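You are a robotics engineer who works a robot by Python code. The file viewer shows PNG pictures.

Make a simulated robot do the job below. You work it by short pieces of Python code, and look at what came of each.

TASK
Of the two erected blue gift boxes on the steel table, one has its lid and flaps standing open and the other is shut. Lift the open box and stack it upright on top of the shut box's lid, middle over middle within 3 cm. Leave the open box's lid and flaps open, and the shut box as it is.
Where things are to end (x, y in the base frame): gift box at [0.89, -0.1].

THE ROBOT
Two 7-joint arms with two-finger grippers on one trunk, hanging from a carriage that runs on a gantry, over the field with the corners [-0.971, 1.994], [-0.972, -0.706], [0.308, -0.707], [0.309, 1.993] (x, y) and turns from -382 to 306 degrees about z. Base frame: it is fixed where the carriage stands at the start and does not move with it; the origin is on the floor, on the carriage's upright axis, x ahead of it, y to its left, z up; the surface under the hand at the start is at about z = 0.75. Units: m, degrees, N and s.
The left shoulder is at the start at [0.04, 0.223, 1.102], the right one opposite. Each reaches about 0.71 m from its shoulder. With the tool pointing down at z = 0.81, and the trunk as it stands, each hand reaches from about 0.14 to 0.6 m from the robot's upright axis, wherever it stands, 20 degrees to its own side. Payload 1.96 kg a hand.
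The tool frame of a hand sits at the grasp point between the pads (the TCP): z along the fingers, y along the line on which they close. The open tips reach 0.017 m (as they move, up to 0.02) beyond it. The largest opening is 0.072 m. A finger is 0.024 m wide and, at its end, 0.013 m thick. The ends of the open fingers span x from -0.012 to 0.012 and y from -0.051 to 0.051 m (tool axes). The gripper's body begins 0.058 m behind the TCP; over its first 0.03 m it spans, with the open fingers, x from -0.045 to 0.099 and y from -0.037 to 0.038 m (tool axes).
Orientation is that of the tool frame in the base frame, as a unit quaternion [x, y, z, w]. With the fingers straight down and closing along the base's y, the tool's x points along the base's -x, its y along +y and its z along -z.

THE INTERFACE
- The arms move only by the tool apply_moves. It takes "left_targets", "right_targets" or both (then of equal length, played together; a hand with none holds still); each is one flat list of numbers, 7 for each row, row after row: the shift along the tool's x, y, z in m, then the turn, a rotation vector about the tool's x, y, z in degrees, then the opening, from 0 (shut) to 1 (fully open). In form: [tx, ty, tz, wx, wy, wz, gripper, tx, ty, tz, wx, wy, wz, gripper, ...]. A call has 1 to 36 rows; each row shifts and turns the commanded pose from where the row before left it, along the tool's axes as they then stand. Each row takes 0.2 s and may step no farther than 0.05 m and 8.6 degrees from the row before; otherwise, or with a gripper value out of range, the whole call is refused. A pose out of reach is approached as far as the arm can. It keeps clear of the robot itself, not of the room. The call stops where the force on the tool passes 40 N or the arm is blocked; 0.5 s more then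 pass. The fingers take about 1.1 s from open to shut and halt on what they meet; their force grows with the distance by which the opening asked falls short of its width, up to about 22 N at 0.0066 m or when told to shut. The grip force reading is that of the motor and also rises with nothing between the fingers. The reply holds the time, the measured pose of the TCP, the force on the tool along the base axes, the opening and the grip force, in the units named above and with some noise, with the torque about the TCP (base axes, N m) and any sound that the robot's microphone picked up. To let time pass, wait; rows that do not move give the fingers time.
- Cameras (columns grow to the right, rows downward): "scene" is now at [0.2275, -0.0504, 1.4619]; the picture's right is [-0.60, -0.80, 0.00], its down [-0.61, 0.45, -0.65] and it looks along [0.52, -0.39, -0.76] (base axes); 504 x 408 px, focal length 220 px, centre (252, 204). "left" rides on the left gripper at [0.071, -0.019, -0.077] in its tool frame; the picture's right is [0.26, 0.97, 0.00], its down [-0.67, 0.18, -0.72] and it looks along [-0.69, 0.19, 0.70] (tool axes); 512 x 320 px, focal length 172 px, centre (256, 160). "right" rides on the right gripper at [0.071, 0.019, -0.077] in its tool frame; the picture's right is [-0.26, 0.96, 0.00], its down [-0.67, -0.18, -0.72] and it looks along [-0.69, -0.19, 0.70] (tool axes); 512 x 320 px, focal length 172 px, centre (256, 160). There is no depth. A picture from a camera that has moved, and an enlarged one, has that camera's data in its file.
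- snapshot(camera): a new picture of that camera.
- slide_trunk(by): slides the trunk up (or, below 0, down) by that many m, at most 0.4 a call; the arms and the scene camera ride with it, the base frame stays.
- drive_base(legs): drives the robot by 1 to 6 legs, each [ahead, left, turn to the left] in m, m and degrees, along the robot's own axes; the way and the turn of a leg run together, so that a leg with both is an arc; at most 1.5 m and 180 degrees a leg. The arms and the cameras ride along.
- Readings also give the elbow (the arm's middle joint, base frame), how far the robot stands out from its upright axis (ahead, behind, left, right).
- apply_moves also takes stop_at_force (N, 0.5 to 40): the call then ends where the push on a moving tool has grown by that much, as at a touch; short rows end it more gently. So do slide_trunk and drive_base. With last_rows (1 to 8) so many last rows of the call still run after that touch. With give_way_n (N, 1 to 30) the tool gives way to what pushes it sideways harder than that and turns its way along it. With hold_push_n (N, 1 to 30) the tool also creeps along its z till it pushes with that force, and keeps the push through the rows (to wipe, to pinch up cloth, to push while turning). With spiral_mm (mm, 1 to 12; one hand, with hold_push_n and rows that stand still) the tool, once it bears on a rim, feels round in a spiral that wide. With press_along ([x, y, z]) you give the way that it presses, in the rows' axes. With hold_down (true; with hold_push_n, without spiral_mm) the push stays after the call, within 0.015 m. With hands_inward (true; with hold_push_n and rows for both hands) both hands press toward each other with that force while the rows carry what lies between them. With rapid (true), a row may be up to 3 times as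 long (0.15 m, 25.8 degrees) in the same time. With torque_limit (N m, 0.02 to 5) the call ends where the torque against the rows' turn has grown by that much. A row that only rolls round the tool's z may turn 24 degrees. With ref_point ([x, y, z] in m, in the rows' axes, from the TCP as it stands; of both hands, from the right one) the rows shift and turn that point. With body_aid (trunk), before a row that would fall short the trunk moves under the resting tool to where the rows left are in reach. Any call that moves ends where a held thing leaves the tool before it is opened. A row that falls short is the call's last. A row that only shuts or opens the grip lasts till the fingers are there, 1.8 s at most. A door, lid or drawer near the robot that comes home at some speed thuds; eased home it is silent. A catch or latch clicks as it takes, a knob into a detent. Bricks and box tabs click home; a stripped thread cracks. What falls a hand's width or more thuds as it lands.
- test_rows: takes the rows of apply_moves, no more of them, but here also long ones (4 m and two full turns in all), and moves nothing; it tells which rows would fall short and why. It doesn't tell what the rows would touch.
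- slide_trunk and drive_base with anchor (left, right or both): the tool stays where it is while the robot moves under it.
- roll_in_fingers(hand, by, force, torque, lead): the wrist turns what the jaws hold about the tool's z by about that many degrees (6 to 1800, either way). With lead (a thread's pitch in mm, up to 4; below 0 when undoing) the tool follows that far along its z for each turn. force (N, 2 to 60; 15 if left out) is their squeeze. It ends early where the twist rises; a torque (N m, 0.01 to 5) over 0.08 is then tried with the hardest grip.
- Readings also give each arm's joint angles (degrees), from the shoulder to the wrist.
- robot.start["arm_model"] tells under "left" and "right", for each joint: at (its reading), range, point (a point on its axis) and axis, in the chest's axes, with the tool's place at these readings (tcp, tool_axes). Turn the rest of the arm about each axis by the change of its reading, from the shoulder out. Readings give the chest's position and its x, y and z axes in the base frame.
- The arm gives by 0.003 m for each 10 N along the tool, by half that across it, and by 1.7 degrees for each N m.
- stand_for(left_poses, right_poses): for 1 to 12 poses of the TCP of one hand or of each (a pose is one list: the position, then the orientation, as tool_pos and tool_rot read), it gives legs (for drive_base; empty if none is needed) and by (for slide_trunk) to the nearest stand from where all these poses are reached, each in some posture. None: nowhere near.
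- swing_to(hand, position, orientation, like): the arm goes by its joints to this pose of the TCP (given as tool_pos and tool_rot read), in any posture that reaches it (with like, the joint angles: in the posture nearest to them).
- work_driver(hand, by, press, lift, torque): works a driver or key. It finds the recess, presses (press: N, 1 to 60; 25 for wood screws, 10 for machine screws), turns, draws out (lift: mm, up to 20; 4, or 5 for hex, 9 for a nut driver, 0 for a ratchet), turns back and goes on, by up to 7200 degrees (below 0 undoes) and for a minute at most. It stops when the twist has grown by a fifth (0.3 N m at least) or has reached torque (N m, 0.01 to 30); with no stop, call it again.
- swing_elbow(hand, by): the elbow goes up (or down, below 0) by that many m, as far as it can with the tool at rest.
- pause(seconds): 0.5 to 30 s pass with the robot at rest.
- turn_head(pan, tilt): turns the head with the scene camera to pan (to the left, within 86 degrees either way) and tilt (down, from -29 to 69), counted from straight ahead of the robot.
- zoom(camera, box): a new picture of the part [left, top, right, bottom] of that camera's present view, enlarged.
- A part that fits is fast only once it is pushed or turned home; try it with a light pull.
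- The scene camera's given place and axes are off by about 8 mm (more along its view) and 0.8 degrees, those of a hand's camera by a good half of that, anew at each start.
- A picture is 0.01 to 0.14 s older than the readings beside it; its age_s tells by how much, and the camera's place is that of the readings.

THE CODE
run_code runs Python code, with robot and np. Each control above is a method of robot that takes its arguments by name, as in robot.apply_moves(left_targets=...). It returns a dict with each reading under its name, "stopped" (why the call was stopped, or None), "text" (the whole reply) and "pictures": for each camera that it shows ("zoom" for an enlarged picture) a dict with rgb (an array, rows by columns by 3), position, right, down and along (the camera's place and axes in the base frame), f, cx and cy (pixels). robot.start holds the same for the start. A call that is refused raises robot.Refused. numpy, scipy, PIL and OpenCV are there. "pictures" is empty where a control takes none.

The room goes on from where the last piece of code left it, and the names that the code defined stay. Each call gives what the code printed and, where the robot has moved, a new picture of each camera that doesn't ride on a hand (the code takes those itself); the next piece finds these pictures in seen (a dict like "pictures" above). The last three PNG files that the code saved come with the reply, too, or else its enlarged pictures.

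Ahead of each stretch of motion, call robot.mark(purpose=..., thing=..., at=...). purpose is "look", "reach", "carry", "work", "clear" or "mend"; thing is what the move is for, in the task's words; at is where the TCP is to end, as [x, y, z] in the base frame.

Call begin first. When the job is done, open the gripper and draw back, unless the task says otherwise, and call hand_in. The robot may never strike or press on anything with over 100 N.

Request:
begin()

```text
The code runs in /workdir/runs/start0.
time: 0.0
left_tool_pos: [0.3562, 0.0921, 1.128]
left_tool_rot: [-0.001, 1.0, 0.0, 0.0]
left_ft_force: [-0.3, 0.2, -0.1]
left_moment: [0.01, 0.02, 0.02]
left_opening: 0.0717
left_finger_force: 0.0
left_joint angles: [167.2, 0.8, 32.7, 95.7, 25.4, -72.3, 7.7]
left_elbow: [0.1207, 0.2103, 1.352]
right_tool_pos: [0.4225, -0.2479, 1.1622]
right_tool_rot: [0.0, 1.0, 0.0, 0.0]
right_ft_force: [0.5, -0.1, -0.3]
right_moment: [-0.02, 0.04, 0.01]
right_opening: 0.0723
right_finger_force: 0.0
right_joint angles: [161.6, 1.4, -1.9, 78.2, 6.3, -83.3, -8.5]
right_elbow: [0.1479, -0.23, 1.3392]
trunk travel left (down, up): [-0.425, 0.415]
robot x, y, heading: [0.0039, 0.0009, -0.2]
stands out: [0.467, 0.094, 0.284, 0.3]
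chest position: [-0.0007, 0.0002, 1.1019]
chest axes: [[1.0, 0.0, 0.0], [0.0, 1.0, 0.0], [0.0, 0.0, 1.0]]
head pan, tilt: [-36.7, 49.5]
at 0 s; pictures: scene
```

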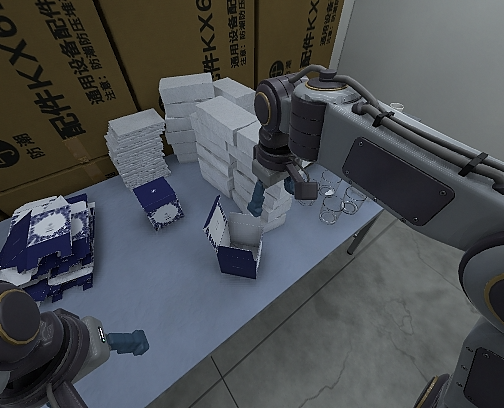

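```python
from PIL import Image
import json
print({k:v for k,v in robot.start.items() if k not in ('pictures','text')})
S0=robot.snapshot(camera='scene')['pictures']['scene']
print({k:v for k,v in S0.items() if k!='rgb'})
Z1=robot.zoom(camera='scene',box=[190,180,290,290])['pictures']['zoom']
Z2=robot.zoom(camera='scene',box=[115,160,205,245])['pictures']['zoom']
print({k:v for k,v in Z1.items() if k!='rgb'},Z1['rgb'].shape)
print({k:v for k,v in Z2.items() if k!='rgb'},Z2['rgb'].shape)
```

```text
{'stopped': None, 'time': 0.0, 'left_tool_pos': [0.3562, 0.0921, 1.128], 'left_tool_rot': [-0.001, 1.0, 0.0, 0.0], 'left_ft_force': [-0.3, 0.2, -0.1], 'left_moment': [0.01, 0.02, 0.02], 'left_opening': 0.0717, 'left_finger_force': 0.0, 'left_joint angles': [167.2, 0.8, 32.7, 95.7, 25.4, -72.3, 7.7], 'left_elbow': [0.1207, 0.2103, 1.352], 'right_tool_pos': [0.4225, -0.2479, 1.1622], 'right_tool_rot': [0.0, 1.0, 0.0, 0.0], 'right_ft_force': [0.5, -0.1, -0.3], 'right_moment': [-0.02, 0.04, 0.01], 'right_opening': 0.0723, 'right_finger_force': 0.0, 'right_joint angles': [161.6, 1.4, -1.9, 78.2, 6.3, -83.3, -8.5], 'right_elbow': [0.1479, -0.23, 1.3392], 'trunk travel left (down, up)': [-0.425, 0.415], 'robot x, y, heading': [0.0039, 0.0009, -0.2], 'stands out': [0.467, 0.094, 0.284, 0.3], 'chest position': [-0.0007, 0.0002, 1.1019], 'chest axes': [[1.0, 0.0, 0.0], [0.0, 1.0, 0.0], [0.0, 0.0, 1.0]], 'head pan, tilt': [-36.7, 49.5], 'arm_model': {'left': {'at': [167.24, 0.75, 32.72, 95.68, 25.35, -72.31, 7.65], 'range': [[-66.0, 170.0], [-23.0, 147.0], [-147.0, 147.0], [2.0, 144.0], [-84.0, 84.0], [-115.0, 115.0], [-172.0, 172.0]], 'point': [[0.04, 0.1579, 0.0], [0.04, 0.2227, 0.0], [0.0573, 0.2237, 0.0763], [0.1204, 0.2111, 0.2492], [0.2912, 0.1, 0.2196], [0.3567, 0.0912, 0.1985],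 [0.3567, 0.0912, 0.1435]], 'axis': [[0.0, -1.0, 0.0], [-0.9753, 0.0, 0.2208], [-0.2208, -0.0131, -0.9752], [0.5247, 0.8413, -0.1301], [0.3011, -0.0404, 0.9527], [-0.1332, -0.9911, 0.0], [0.0, 0.0, 1.0]], 'slides': [False, False, False, False, False, False, False], 'tcp': [0.3567, 0.0912, 0.0255], 'tool_axes': [[-1.0, 0.0001, 0.0], [0.0001, 1.0, 0.0], [0.0, 0.0, -1.0]]}, 'right': {'at': [161.62, 1.39, -1.87, 78.23, 6.35, -83.32, -8.5], 'range': [[-66.0, 170.0], [-23.0, 147.0], [-147.0, 147.0], [2.0, 144.0], [-84.0, 84.0], [-115.0, 115.0], [-172.0, 172.0]], 'point': [[0.04, -0.1579, 0.0], [0.04, -0.2227, 0.0], [0.0646, -0.2246, 0.0742], [0.1485, -0.2299, 0.2385], [0.3541, -0.2379, 0.2425], [0.4223, -0.2481, 0.2344], [0.4223, -0.2481, 0.1794]], 'axis': [[0.0, -1.0, 0.0], [0.949, 0.0, -0.3153], [0.3152, -0.0242, 0.9487], [0.0386, 0.9992, 0.0127], [-0.1151, 0.0171, -0.9932], [-0.1481, -0.989, 0.0002], [-0.0001, -0.0002, -1.0]], 'slides': [False, False, False, False, False, False, False], 'tcp': [0.4223, -0.2481, 0.0614], 'tool_axes': [[-1.0, 0.0004, 0.0001], [0.0004, 1.0, -0.0002], [-0.0001, -0.0002, -1.0]]}}}
{'position': array([ 0.2275, -0.0504,  1.4619]), 'right': array([-0.5978, -0.8017,  0.    ]), 'down': array([-0.6094,  0.4544, -0.6497]), 'along': array([ 0.5209, -0.3884, -0.7602]), 'f': 220.2, 'cx': 252.0, 'cy': 204.0, 'age_s': 0.03}
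{'position': array([ 0.2275, -0.0504,  1.4619]), 'right': array([-0.5978, -0.8017,  0.    ]), 'down': array([-0.6094,  0.4544, -0.6497]), 'along': array([ 0.5209, -0.3884, -0.7602]), 'f': 816.7, 'cx': 296.5, 'cy': 89.0, 'age_s': 0.03} (408, 504, 3)
{'position': array([ 0.2275, -0.0504,  1.4619]), 'right': array([-0.5978, -0.8017,  0.    ]), 'down': array([-0.6094,  0.4544, -0.6497]), 'along': array([ 0.5209, -0.3884, -0.7602]), 'f': 1056.9, 'cx': 693.6, 'cy': 211.2, 'age_s': 0.03} (408, 504, 3)
at 0 s; pictures: 003_zoom.png, 004_zoom.png
```

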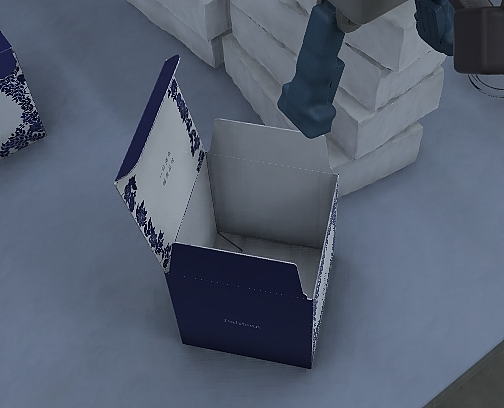

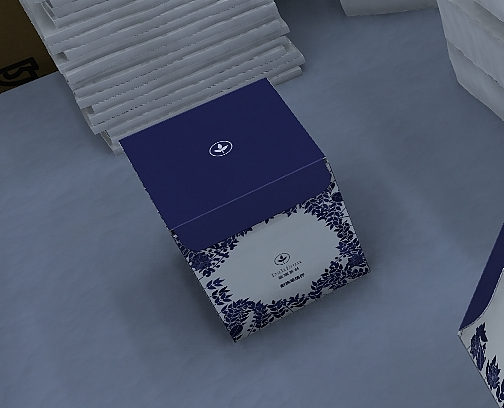

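```python
L0=robot.snapshot(camera='left')['pictures']['left']
R0=robot.snapshot(camera='right')['pictures']['right']
for n,p in (('L0',L0),('R0',R0),('S0',S0)):
    print({k:v for k,v in p.items() if k!='rgb'})
    im=Image.fromarray(p['rgb']); im.resize((im.width*2,im.height*2),Image.LANCZOS).save(n+'.png')
```

```text
{'position': array([0.2861, 0.0718, 1.2037]), 'right': array([-2.624e-01,  9.650e-01,  7.000e-04]), 'down': array([0.6751, 0.1831, 0.7147]), 'along': array([ 0.6895,  0.188 , -0.6995]), 'f': 171.6, 'cx': 256.0, 'cy': 160.0, 'age_s': 0.033}
{'position': array([ 0.3499, -0.2291,  1.2409]), 'right': array([2.626e-01, 9.649e-01, 7.000e-04]), 'down': array([ 0.6734, -0.1838,  0.7161]), 'along': array([ 0.6911, -0.1875, -0.698 ]), 'f': 171.6, 'cx': 256.0, 'cy': 160.0, 'age_s': 0.03}
{'position': array([ 0.2275, -0.0504,  1.4619]), 'right': array([-0.5978, -0.8017,  0.    ]), 'down': array([-0.6094,  0.4544, -0.6497]), 'along': array([ 0.5209, -0.3884, -0.7602]), 'f': 220.2, 'cx': 252.0, 'cy': 204.0, 'age_s': 0.03}
at 0 s; pictures: L0.png, R0.png, S0.png
```

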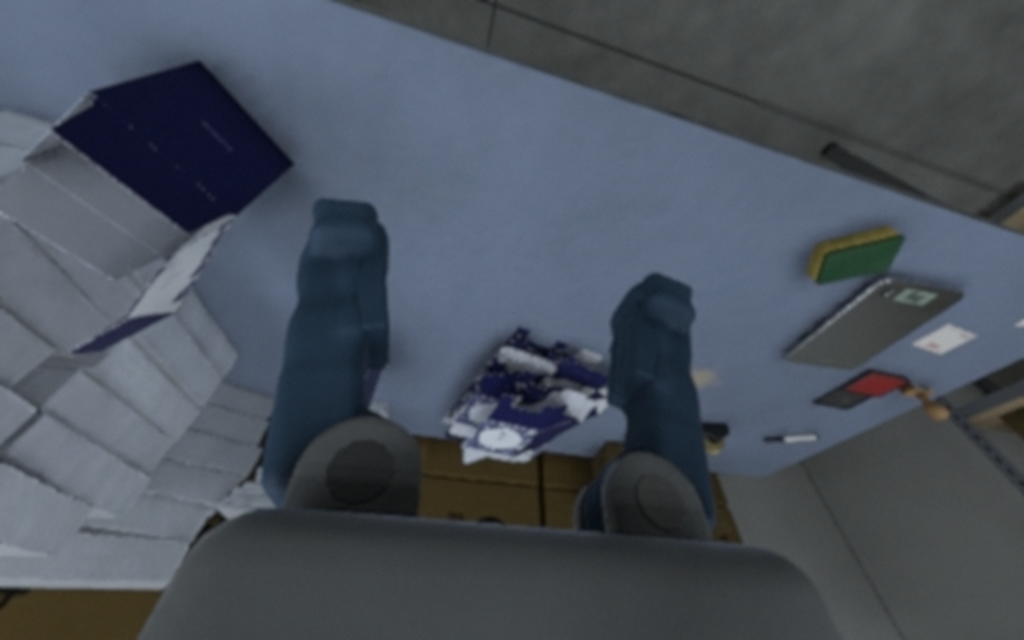

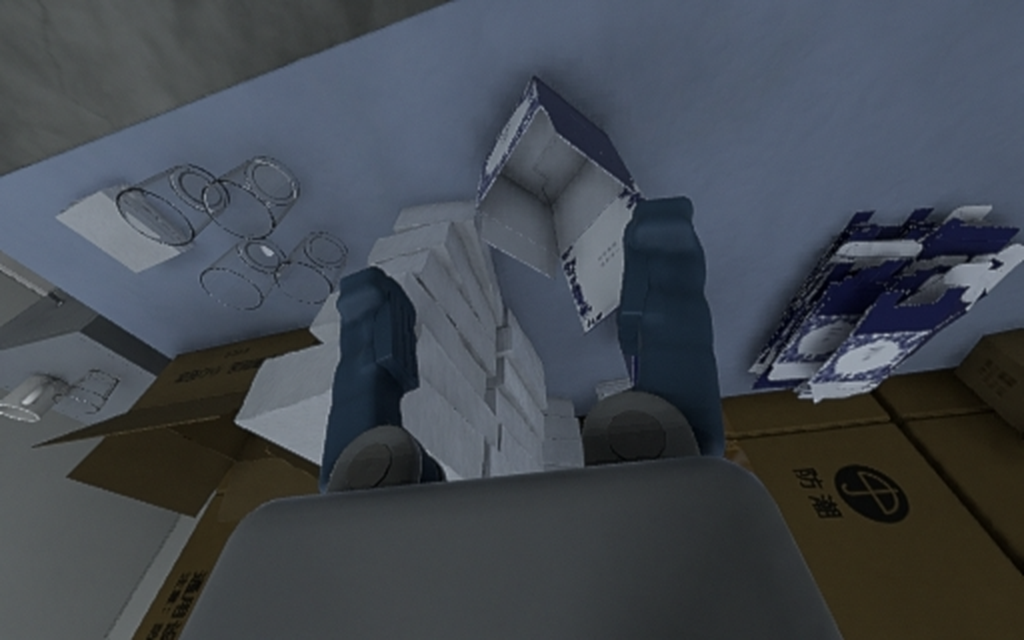

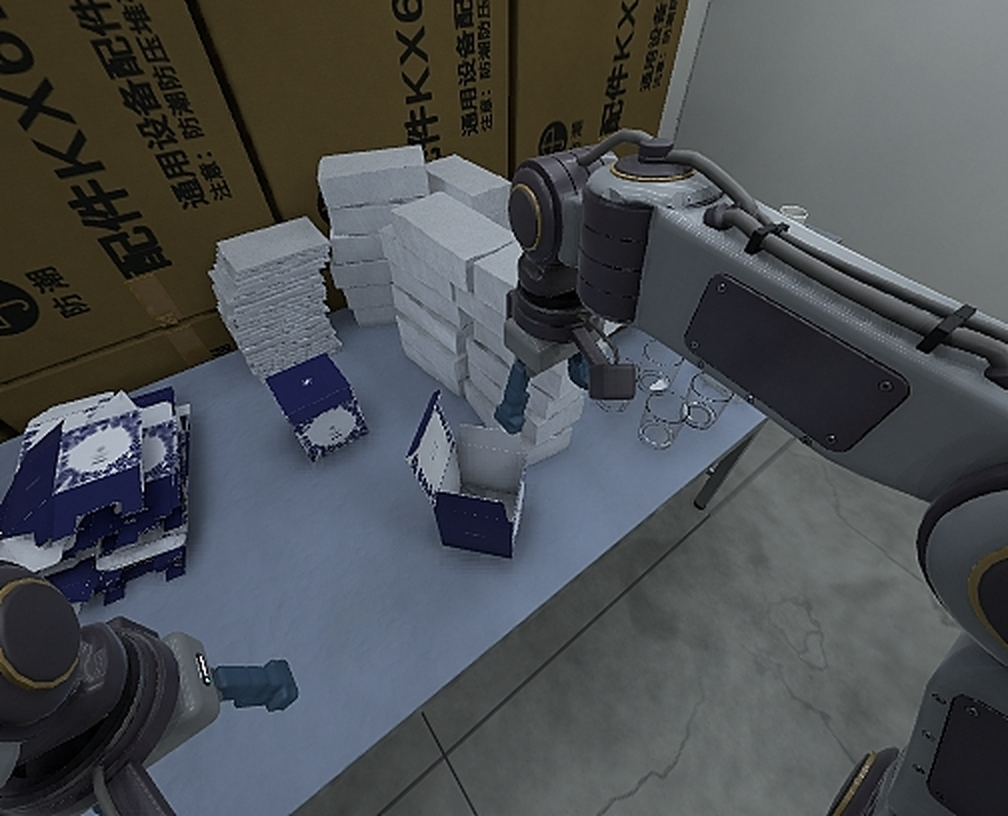

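```python
ZS=robot.zoom(camera='scene',box=[195,190,280,285])['pictures']['zoom']
ZR=robot.zoom(camera='right',box=[215,25,345,175])['pictures']['zoom']
ZL=robot.zoom(camera='left',box=[0,15,170,190])['pictures']['zoom']
def save(p,n,s=2):
    im=Image.fromarray(p['rgb']); a=np.asarray(im).astype(float)
    a=255*(a/255)**0.7
    im=Image.fromarray(a.astype(np.uint8))
    im.resize((im.width*s,im.height*s),Image.LANCZOS).save(n+'.png')
    print(n,{k:v for k,v in p.items() if k!='rgb'},p['rgb'].shape)
save(ZS,'ZS');save(ZR,'ZR');save(ZL,'ZL')
```

```text
ZS {'position': array([ 0.2275, -0.0504,  1.4619]), 'right': array([-0.5978, -0.8017,  0.    ]), 'down': array([-0.6094,  0.4544, -0.6497]), 'along': array([ 0.5209, -0.3884, -0.7602]), 'f': 945.7, 'cx': 314.3, 'cy': 60.1, 'age_s': 0.03} (408, 504, 3)
ZR {'position': array([ 0.3499, -0.2291,  1.2409]), 'right': array([2.626e-01, 9.649e-01, 7.000e-04]), 'down': array([ 0.6734, -0.1838,  0.7161]), 'along': array([ 0.6911, -0.1875, -0.698 ]), 'f': 366.1, 'cx': 204.8, 'cy': 288.0, 'age_s': 0.03} (320, 512, 3)
ZL {'position': array([0.2861, 0.0718, 1.2037]), 'right': array([-2.624e-01,  9.650e-01,  7.000e-04]), 'down': array([0.6751, 0.1831, 0.7147]), 'along': array([ 0.6895,  0.188 , -0.6995]), 'f': 313.8, 'cx': 468.1, 'cy': 265.1, 'age_s': 0.033} (320, 512, 3)
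at 0 s; pictures: ZS.png, ZR.png, ZL.png
```

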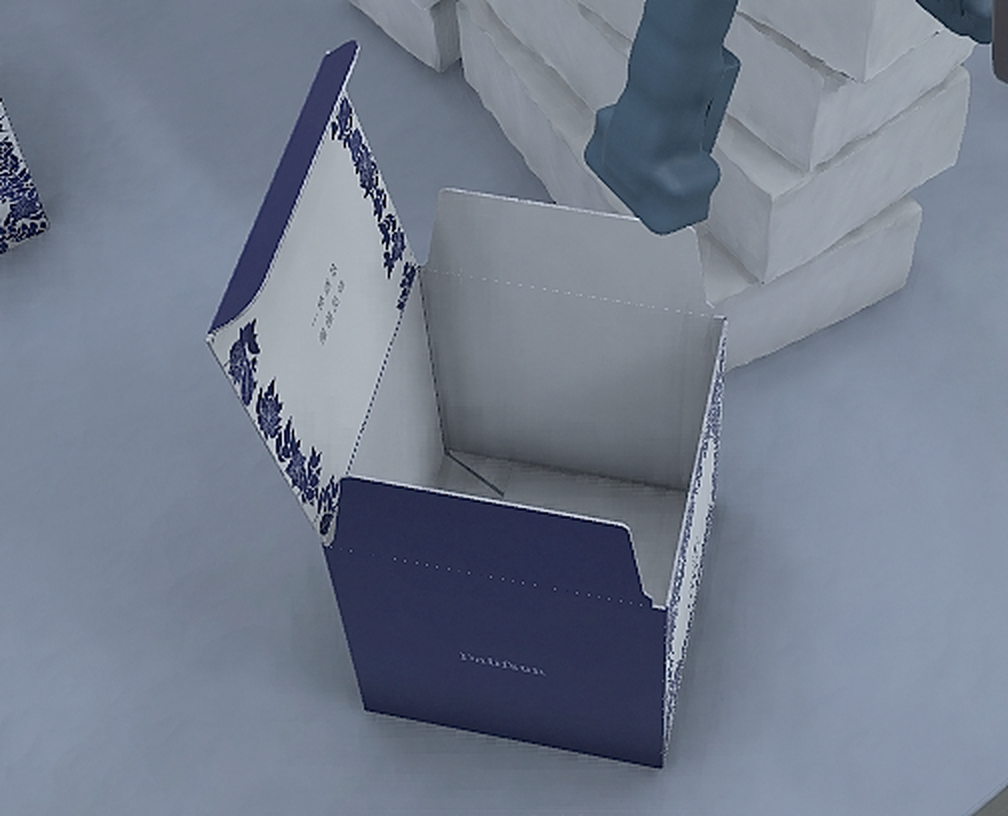

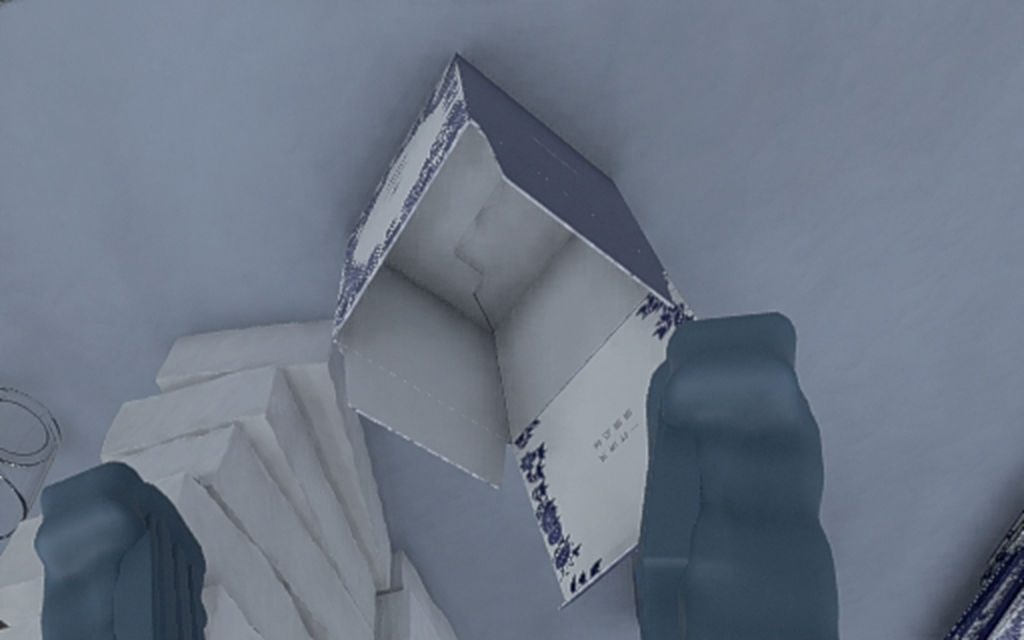

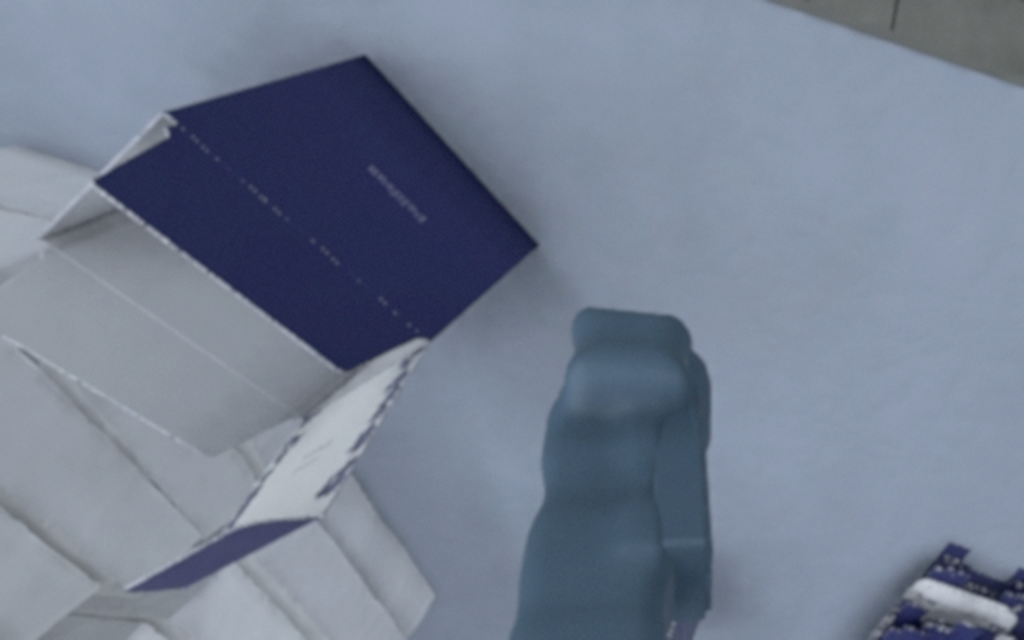

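```python
def ray(p,uv,s=2):
    u,v=uv[0]/s,uv[1]/s
    d=p['along']+p['right']*(u-p['cx'])/p['f']+p['down']*(v-p['cy'])/p['f']
    return np.array(p['position']),d/np.linalg.norm(d)
def tri(obs):
    A=np.zeros((3,3));b=np.zeros(3);R=[]
    for p,uv in obs:
        o,d=ray(p,uv);M=np.eye(3)-np.outer(d,d);A+=M;b+=M@o;R.append((o,M))
    X=np.linalg.solve(A,b)
    return X,[round(float(np.linalg.norm(M@(X-o))),4) for o,M in R]
def onz(p,uv,z,s=2):
    o,d=ray(p,uv,s);return o+d*(z-o[2])/d[2]
def proj(p,X,s=1):
    q=np.array(X)-p['position'];z=q@p['along']
    return np.array([(p['cx']+p['f']*(q@p['right'])/z)*s,(p['cy']+p['f']*(q@p['down'])/z)*s])
np.set_printoptions(precision=4,suppress=True)
pts={
'bot_front_near':[(ZS,(662,768)),(ZR,(457,53)),(ZL,(364,55))],
'bot_back_near':[(ZS,(366,710)),(ZR,(610,178)),(ZL,(538,244))],
'top_front_near':[(ZS,(666,607)),(ZR,(469,119)),(ZL,(165,112))],
'top_back_near':[(ZS,(325,545)),(ZL,(430,341))],
'top_front_far':[(ZS,(726,318)),(ZR,(334,340)),(ZL,(42,239))],
'top_back_far':[(ZS,(417,265)),(ZR,(514,443)),(ZL,(304,418))],
'flapnear_front':[(ZS,(627,524)),(ZR,(503,178)),(ZL,(95,182))],
'flapnear_back':[(ZS,(343,476)),(ZL,(344,372))],
'flapfar_back':[(ZS,(442,188)),(ZR,(499,488)),(ZL,(212,456))],
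'flapfar_front':[(ZS,(694,227)),(ZR,(349,406)),(ZL,(5,338))],
'lid_near':[(ZS,(208,338)),(ZL,(318,518))],
'lid_far':[(ZS,(329,52)),(ZR,(562,606))],
'inner_bot_back_far':[(ZS,(446,451)),(ZR,(493,333))],
}
P={}
for k,o in pts.items():
    P[k],e=tri(o);print(k,P[k],e)
ZC=robot.zoom(camera='scene',box=[120,168,195,238])['pictures']['zoom'];save(ZC,'ZC')
```

```text
bot_front_near [ 0.4401 -0.2269  0.758 ] [0.0033, 0.0006, 0.0038]
bot_back_near [ 0.5281 -0.1501  0.7552] [0.003, 0.0008, 0.0022]
top_front_near [ 0.44   -0.2274  0.8901] [0.0044, 0.0006, 0.0038]
top_back_near [ 0.5296 -0.151   0.8874] [0.0021, 0.0021]
top_front_far [ 0.5181 -0.3149  0.8904] [0.0035, 0.0004, 0.0038]
top_back_far [ 0.605  -0.2366  0.8916] [0.0031, 0.0007, 0.0037]
flapnear_front [ 0.4502 -0.2193  0.9399] [0.0042, 0.0009, 0.0033]
flapnear_back [ 0.519  -0.1588  0.9395] [0.0023, 0.0023]
flapfar_back [ 0.5968 -0.2471  0.9394] [0.0029, 0.0003, 0.0028]
flapfar_front [ 0.5367 -0.3087  0.9337] [0.0007, 0.0039, 0.0044]
lid_near [ 0.5423 -0.1365  1.0094] [0.0014, 0.0014]
lid_far [ 0.6314 -0.2266  0.9964] [0.0009, 0.0009]
inner_bot_back_far [ 0.6089 -0.2377  0.7548] [0.0005, 0.0005]
ZC {'position': array([ 0.2275, -0.0504,  1.4619]), 'right': array([-0.5978, -0.8017,  0.    ]), 'down': array([-0.6094,  0.4544, -0.6497]), 'along': array([ 0.5209, -0.3884, -0.7602]), 'f': 1283.4, 'cx': 802.8, 'cy': 209.8, 'age_s': 0.03} (408, 504, 3)
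at 0 s; pictures: ZC.png
```

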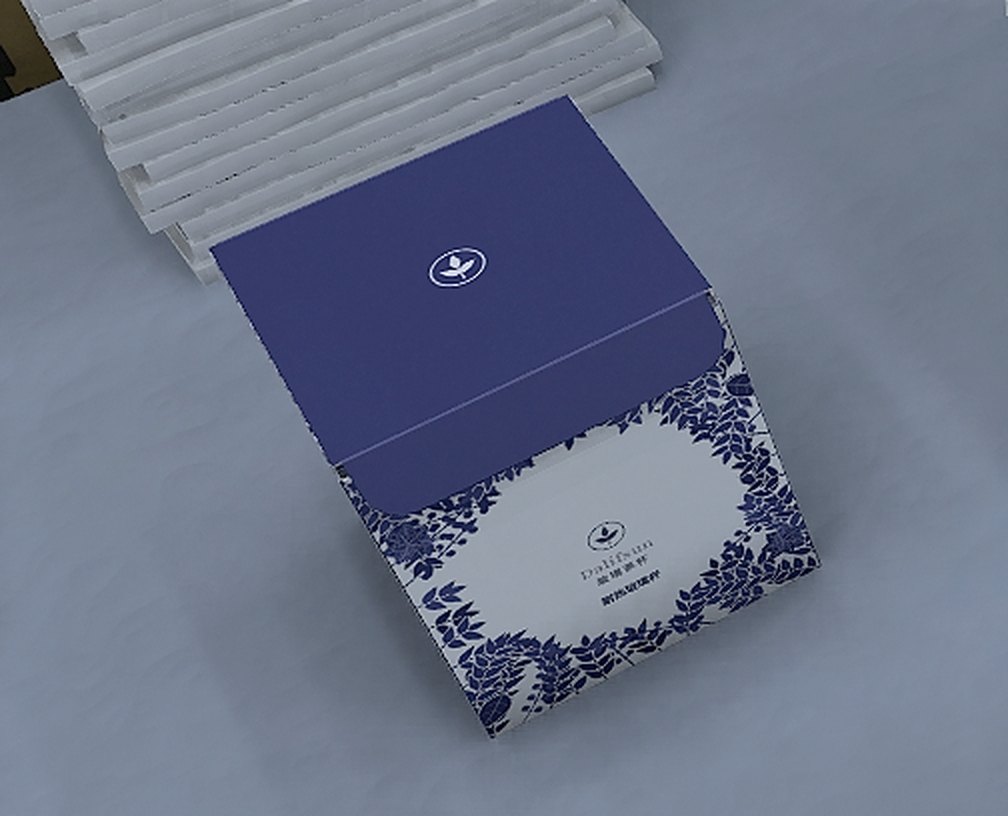

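```python
for z in (0.75,0.756):
    print(z,[onz(ZC,uv,z) for uv in [(492,739),(820,566)]])
for z in (0.883,0.888,0.893):
    c=[onz(ZC,uv,z) for uv in [(333,465),(711,288),(567,96),(210,247)]]
    print(z,c,np.mean(c,0),[round(float(np.linalg.norm(c[i]-c[(i+1)%4])),4) for i in range(4)])
print('open bottom',[onz(ZS,uv,0.75) for uv in [(662,768),(366,710)]],[onz(ZR,uv,0.75) for uv in [(457,53),(610,178)]],[onz(ZL,uv,0.75) for uv in [(364,55),(538,244)]])
# table edge
print('edge',[onz(S0,uv,0.75) for uv in [(300,812),(500,648),(700,478),(765,420)]])
print('far edge',[onz(S0,uv,0.75) for uv in [(20,440),(215,360),(350,310)]])
print('foam',[onz(S0,uv,0.75) for uv in [(530,466),(572,445),(462,398),(405,358),(358,327),(262,380),(342,345)]])
print('flat stack',[onz(S0,uv,0.75) for uv in [(186,572),(190,440),(110,603)]])
ZF=robot.zoom(camera='scene',box=[90,60,310,240])['pictures']['zoom'];save(ZF,'ZF')
ZRF=robot.zoom(camera='right',box=[100,80,330,250])['pictures']['zoom'];save(ZRF,'ZRF')
ZLF=robot.zoom(camera='left',box=[0,40,220,300])['pictures']['zoom'];save(ZLF,'ZLF')
```

```text
0.75 [array([ 0.8238, -0.0369,  0.75  ]), array([ 0.825, -0.155,  0.75 ])]
0.756 [array([ 0.8187, -0.037 ,  0.756 ]), array([ 0.8199, -0.1541,  0.756 ])]
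0.883 [array([ 0.8325, -0.0376,  0.883 ]), array([ 0.8332, -0.1558,  0.883 ]), array([ 0.9441, -0.1539,  0.883 ]), array([ 0.9441, -0.0367,  0.883 ])] [ 0.8885 -0.096   0.883 ] [0.1182, 0.1109, 0.1172, 0.1116]
0.888 [array([ 0.8273, -0.0377,  0.888 ]), array([ 0.8279, -0.1548,  0.888 ]), array([ 0.9379, -0.153 ,  0.888 ]), array([ 0.9379, -0.0368,  0.888 ])] [ 0.8827 -0.0956  0.888 ] [0.1172, 0.11, 0.1162, 0.1106]
0.893 [array([ 0.8221, -0.0378,  0.893 ]), array([ 0.8227, -0.1539,  0.893 ]), array([ 0.9317, -0.1521,  0.893 ]), array([ 0.9317, -0.037 ,  0.893 ])] [ 0.877  -0.0952  0.893 ] [0.1161, 0.109, 0.1152, 0.1096]
open bottom [array([ 0.446 , -0.2293,  0.75  ]), array([ 0.5335, -0.1505,  0.75  ])] [array([ 0.4421, -0.2266,  0.75  ]), array([ 0.5292, -0.1494,  0.75  ])] [array([ 0.4387, -0.2317,  0.75  ]), array([ 0.5285, -0.1528,  0.75  ])]
edge [array([0.3528, 0.1595, 0.75  ]), array([ 0.3516, -0.1357,  0.75  ]), array([ 0.3578, -0.6052,  0.75  ]), array([ 0.3648, -0.8293,  0.75  ])]
far edge [array([1.227 , 0.4131, 0.75  ]), array([1.2391, 0.0406, 0.75  ]), array([ 1.2284, -0.2923,  0.75  ])]
foam [array([ 0.5687, -0.3668,  0.75  ]), array([ 0.5572, -0.4646,  0.75  ]), array([ 0.7926, -0.3582,  0.75  ]), array([ 0.9788, -0.3198,  0.75  ]), array([ 1.151 , -0.2795,  0.75  ]), array([ 1.107 , -0.0274,  0.75  ]), array([ 1.1109, -0.2195,  0.75  ])]
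flat stack [array([0.743 , 0.2051, 0.75  ]), array([1.0235, 0.1402, 0.75  ]), array([0.7614, 0.3097, 0.75  ])]
ZF {'position': array([ 0.2275, -0.0504,  1.4619]), 'right': array([-0.5978, -0.8017,  0.    ]), 'down': array([-0.6094,  0.4544, -0.6497]), 'along': array([ 0.5209, -0.3884, -0.7602]), 'f': 499.1, 'cx': 369.9, 'cy': 326.4, 'age_s': 0.03} (408, 504, 3)
ZRF {'position': array([ 0.3499, -0.2291,  1.2409]), 'right': array([0.2626, 0.9649, 0.0007]), 'down': array([ 0.6734, -0.1838,  0.7161]), 'along': array([ 0.6911, -0.1875, -0.698 ]), 'f': 323.1, 'cx': 333.2, 'cy': 150.6, 'age_s': 0.03} (320, 512, 3)
ZLF {'position': array([0.2861, 0.0718, 1.2037]), 'right': array([-0.2624,  0.965 ,  0.0007]), 'down': array([0.6751, 0.1831, 0.7147]), 'along': array([ 0.6895,  0.188 , -0.6995]), 'f': 211.2, 'cx': 315.1, 'cy': 147.7, 'age_s': 0.033} (320, 512, 3)
at 0 s; pictures: ZF.png, ZRF.png, ZLF.png
```

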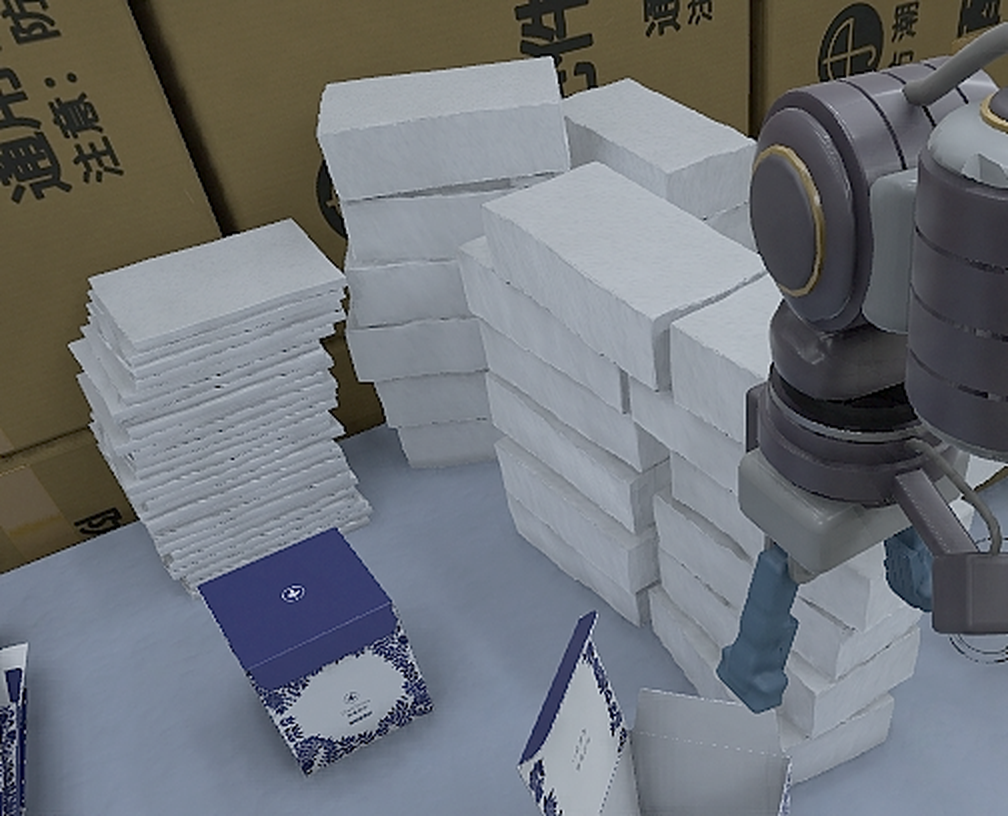

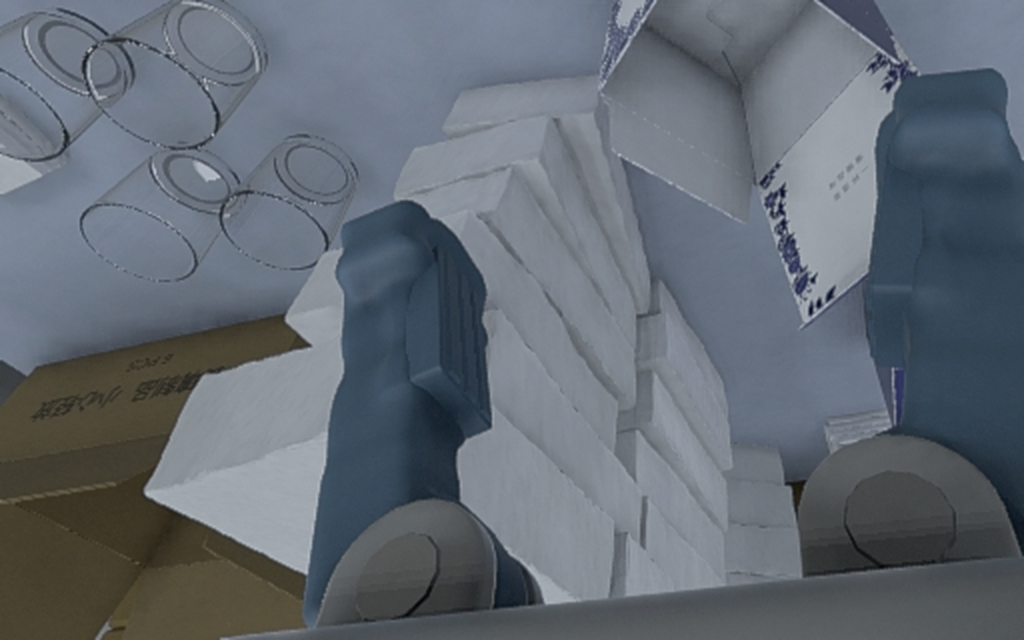

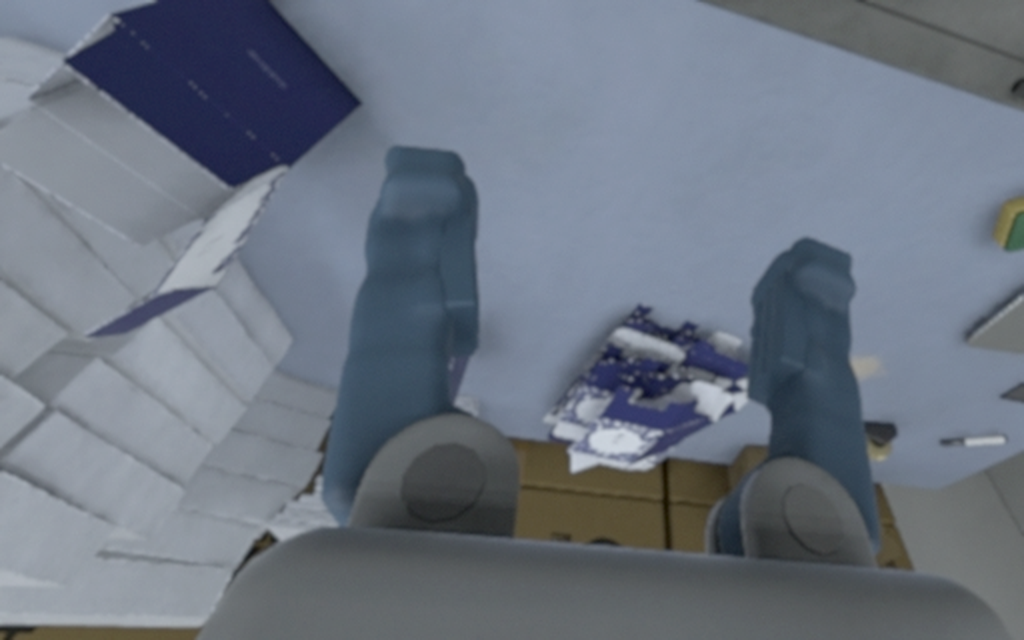

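```python
ZG=robot.zoom(camera='scene',box=[235,110,335,225])['pictures']['zoom'];save(ZG,'ZG')
from scipy.spatial.transform import Rotation as Rot
import cv2
tcp=np.array(robot.start['right_tool_pos']);Rr=Rot.from_quat(robot.start['right_tool_rot']).as_matrix()
im=cv2.cvtColor(np.array(Image.open('ZG.png')),cv2.COLOR_RGB2BGR)
def line(im,p,a,b,c=(0,255,0),s=2):
    cv2.line(im,tuple(np.round(proj(p,a,s)).astype(int)),tuple(np.round(proj(p,b,s)).astype(int)),c,1,cv2.LINE_AA)
for z,c in ((-0.058,(0,255,0)),(-0.088,(0,255,255))):
    q=[tcp+Rr@np.array([x,y,z]) for x,y in ((-0.045,-0.037),(0.099,-0.037),(0.099,0.038),(-0.045,0.038))]
    for i in range(4): line(im,ZG,q[i],q[(i+1)%4],c)
for pt in ([0,0,0],[0.071,0.019,-0.077],[0,0.036,0.017],[0,-0.036,0.017]):
    cv2.circle(im,tuple(np.round(proj(ZG,tcp+Rr@np.array(pt),2)).astype(int)),4,(0,0,255),-1)
cv2.imwrite('ZG.png',im)
# foam corners
for n,o in {'f1':[(ZS,(921,203)),(ZR,(172,340))],'f2':[(ZS,(773,196)),(ZR,(274,368))],'f3':[(ZS,(968,68)),(ZR,(119,403))],'f4':[(ZS,(812,168)),(ZR,(272,412))]}.items():
    print(n,tri(o))
for z in (1.05,1.08,1.11):
    print(z,[onz(ZF,uv,z) for uv in [(483,205),(657,317),(672,322),(600,163)]])
for z in (1.0,1.05):
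    print('sheet',z,[onz(ZF,uv,z) for uv in [(90,277),(135,347),(346,277),(291,219)]])
```

```text
ZG {'position': array([ 0.2275, -0.0504,  1.4619]), 'right': array([-0.5978, -0.8017,  0.    ]), 'down': array([-0.6094,  0.4544, -0.6497]), 'along': array([ 0.5209, -0.3884, -0.7602]), 'f': 781.2, 'cx': 134.9, 'cy': 333.5, 'age_s': 0.03} (408, 504, 3)
f1 (array([ 0.4534, -0.3371,  1.0073]), [0.0064, 0.0064])
f2 (array([ 0.4954, -0.3198,  0.9738]), [0.0112, 0.0112])
f3 (array([ 0.3916, -0.2693,  1.1686]), [0.007, 0.007])
f4 (array([ 0.4945, -0.3241,  0.9932]), [0.0026, 0.0026])
1.05 [array([ 1.0606, -0.3896,  1.05  ]), array([ 0.8172, -0.4114,  1.05  ]), array([ 0.8046, -0.4167,  1.05  ]), array([ 1.0707, -0.5161,  1.05  ])]
1.08 [array([ 0.9999, -0.3649,  1.08  ]), array([ 0.7743, -0.3851,  1.08  ]), array([ 0.7626, -0.39  ,  1.08  ]), array([ 1.0093, -0.4822,  1.08  ])]
1.11 [array([ 0.9393, -0.3402,  1.11  ]), array([ 0.7313, -0.3589,  1.11  ]), array([ 0.7206, -0.3633,  1.11  ]), array([ 0.9479, -0.4483,  1.11  ])]
sheet 1.0 [array([ 1.2483, -0.0841,  1.    ]), array([ 1.1081, -0.0849,  1.    ]), array([ 1.1109, -0.2683,  1.    ]), array([ 1.2468, -0.2683,  1.    ])]
sheet 1.05 [array([ 1.1378, -0.0804,  1.05  ]), array([ 1.0127, -0.0811,  1.05  ]), array([ 1.0153, -0.2447,  1.05  ]), array([ 1.1365, -0.2447,  1.05  ])]
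at 0 s; pictures: ZG.png
```

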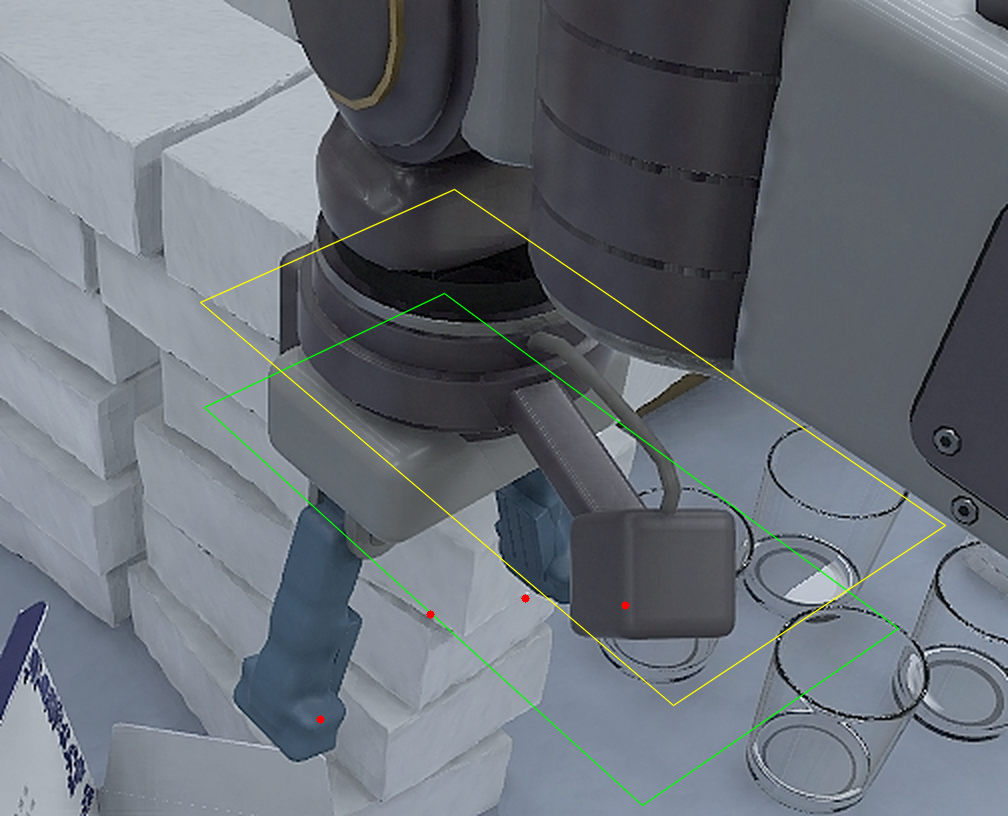

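```python
def Rdown(yaw):
    return Rot.from_euler('z',yaw,degrees=True)*Rot.from_quat([0,1,0,0])
def rows_from(p0,R0,poses):
    rows=[];p=np.array(p0,float);R=R0
    for q,Q,g in poses:
        t=R.inv().apply(np.array(q)-p);w=(R.inv()*Q).as_rotvec(degrees=True)
        rows+=list(map(float,t))+list(map(float,w))+[float(g)];p=np.array(q,float);R=Q
    return rows
def ease(s): return 0.5-0.5*np.cos(np.pi*np.clip(s,0,1))
def cur(r): return np.array(r['right_tool_pos']),Rot.from_quat(r['right_tool_rot'])
def brief(r):
    for k in ('stopped','time','right_tool_pos','right_tool_rot','right_ft_force','right_moment','right_opening','right_finger_force','right_joint angles','right_elbow','left_tool_pos','robot x, y, heading','chest position'):
        if k in r: print(k,r[k])
    if 'sound' in r.get('text',''): print([l for l in r['text'].split('\n') if 'sound' in l])
G=(P['top_front_near']+P['top_front_far'])/2; print(G)
YAW=-48.7
p0,Q0=cur(robot.start)
pre=np.array([G[0],G[1],0.955])
N=10;poses=[]
for i in range(1,N+1):
    s=i/N;a=ease(min(1,s*1.15));b=ease(s)
    q=p0.copy();q[:2]=p0[:2]+(pre[:2]-p0[:2])*a;q[2]=p0[2]+(pre[2]-p0[2])*b
    poses.append((q,Rdown(YAW*b),1-0.5*b))
rows1=rows_from(p0,Q0,poses)
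print(np.array(rows1).reshape(-1,7))
ext=poses+[(np.array([G[0],G[1],0.882]),Rdown(YAW),0.5),(np.array([G[0],G[1]+0.02,1.06]),Rdown(YAW),0),(np.array([0.56,-0.21,1.06]),Rdown(-90),0)]
print(robot.test_rows(right_targets=rows_from(p0,Q0,ext))['text'])
print(robot.stand_for(right_poses=[[0.83,-0.097,1.015]+list(Rdown(-90).as_quat()),[0.83,-0.097,1.06]+list(Rdown(-90).as_quat()),[0.80,-0.097,1.13]+list(Rdown(-90).as_quat())])['text'])
for z in (1.05,1.1): print(onz(ZRF,(146,490),z),onz(ZRF,(200,377),z-0.06))
```

```text
[ 0.4791 -0.2712  0.8902]
[[-0.0018 -0.0008  0.0051  0.      0.      1.1918  0.9878]
 [-0.0053 -0.002   0.0147  0.      0.      3.4587  0.9523]
 [-0.0082 -0.0026  0.0229  0.      0.      5.387   0.8969]
 [-0.0102 -0.0022  0.0289  0.      0.      6.788   0.8273]
 [-0.0109 -0.0011  0.032   0.      0.      7.5246  0.75  ]
 [-0.01    0.0004  0.032   0.      0.      7.5246  0.6727]
 [-0.0077  0.0013  0.0289  0.      0.      6.788   0.6031]
 [-0.0044  0.0013  0.0229  0.      0.      5.387   0.5477]
 [-0.0009  0.0004  0.0147  0.      0.      3.4587  0.5122]
 [ 0.      0.      0.0051  0.      0.      1.1918  0.5   ]]
every row is in reach
legs: [[0.3051, 0.075, 0.0], [0.0, 0.0, 15.0]]
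by: 0.1
[ 0.6138 -0.6263  1.05  ] [ 0.5869 -0.5988  0.99  ]
[ 0.5447 -0.5223  1.1   ] [ 0.5397 -0.5251  1.04  ]
at 0 s; pictures: scene
```

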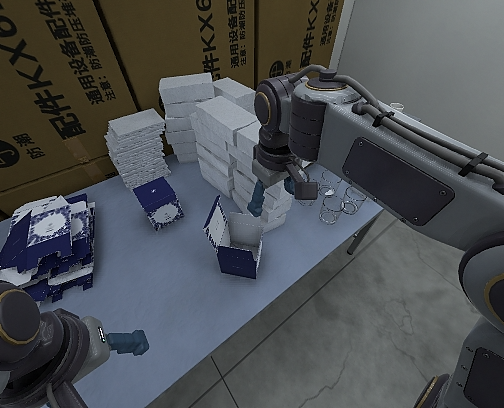

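```python
for (bx,by,th) in [(0.28,0.11,0),(0.295,0.11,0),(0.27,0.10,10),(0.27,0.09,15),(0.25,0.08,20)]:
    Rb=Rot.from_euler('z',th,degrees=True)
    def rel(p,yaw):
        q=Rb.inv().apply(np.array(p)-[bx,by,0]);return q,Rdown(yaw-th),0
    seq=poses+[(np.array([G[0],G[1],0.882]),Rdown(YAW),0.5),(np.array([G[0],G[1]+0.01,1.05]),Rdown(YAW-10),0),rel([0.835,-0.097,1.05],-90),rel([0.835,-0.097,1.01],-90),rel([0.835,-0.097,1.07],-90),rel([0.74,-0.097,1.13],-90)]
    print((bx,by,th),robot.test_rows(right_targets=rows_from(p0,Q0,seq))['text'])
```

```text
(0.28, 0.11, 0) every row is in reach
(0.295, 0.11, 0) every row is in reach
(0.27, 0.1, 10) every row is in reach
(0.27, 0.09, 15) every row is in reach
(0.25, 0.08, 20) every row is in reach
at 0 s; pictures: scene
```

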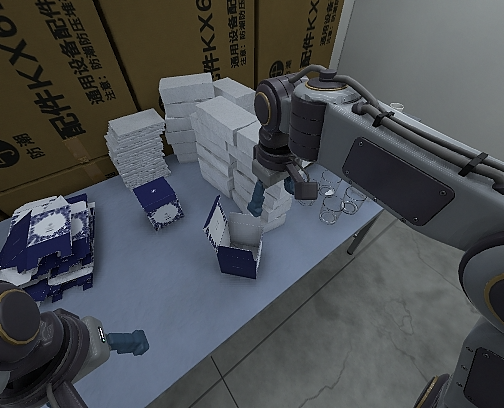

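```python
robot.mark(purpose='reach',thing='open gift box',at=[float(G[0]),float(G[1]),0.881])
r=robot.apply_moves(right_targets=rows1);brief(r)
R1=robot.snapshot(camera='right')['pictures']['right'];save(R1,'R1')
ZS1=robot.zoom(camera='scene',box=[195,180,295,285])['pictures']['zoom'];save(ZS1,'ZS1')
ZL1=robot.zoom(camera='left',box=[0,15,130,130])['pictures']['zoom'];save(ZL1,'ZL1')
```

```text
stopped None
time 3.1
right_tool_pos [0.4784, -0.2714, 0.9576]
right_tool_rot [0.412, 0.911, -0.001, -0.001]
right_ft_force [-0.1, 0.8, 0.1]
right_moment [0.02, 0.0, -0.01]
right_opening 0.036
right_finger_force 0.1
right_joint angles [134.6, 10.4, 7.8, 80.0, 22.1, -53.2, 28.8]
right_elbow [0.2416, -0.2655, 1.2639]
left_tool_pos [0.3562, 0.0921, 1.128]
robot x, y, heading [0.0039, 0.0009, -0.2]
chest position [-0.0007, 0.0002, 1.1019]
R1 {'position': array([ 0.4446, -0.2042,  1.034 ]), 'right': array([ 0.8969,  0.4423, -0.0034]), 'down': array([ 0.3106, -0.6244,  0.7167]), 'along': array([ 0.3148, -0.6439, -0.6974]), 'f': 171.6, 'cx': 256.0, 'cy': 160.0, 'age_s': 0.031} (320, 512, 3)
ZS1 {'position': array([ 0.2275, -0.0504,  1.4619]), 'right': array([-0.5978, -0.8017,  0.    ]), 'down': array([-0.6094,  0.4544, -0.6497]), 'along': array([ 0.5209, -0.3884, -0.7602]), 'f': 855.6, 'cx': 279.2, 'cy': 93.3, 'age_s': 0.031} (408, 504, 3)
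ZL1 {'position': array([0.2861, 0.0718, 1.2037]), 'right': array([-0.2625,  0.965 ,  0.0006]), 'down': array([0.6752, 0.1831, 0.7146]), 'along': array([ 0.6895,  0.188 , -0.6995]), 'f': 477.6, 'cx': 712.3, 'cy': 403.5, 'age_s': 0.034} (320, 512, 3)
at 3 s; pictures: scene, R1.png, ZS1.png, ZL1.png
```

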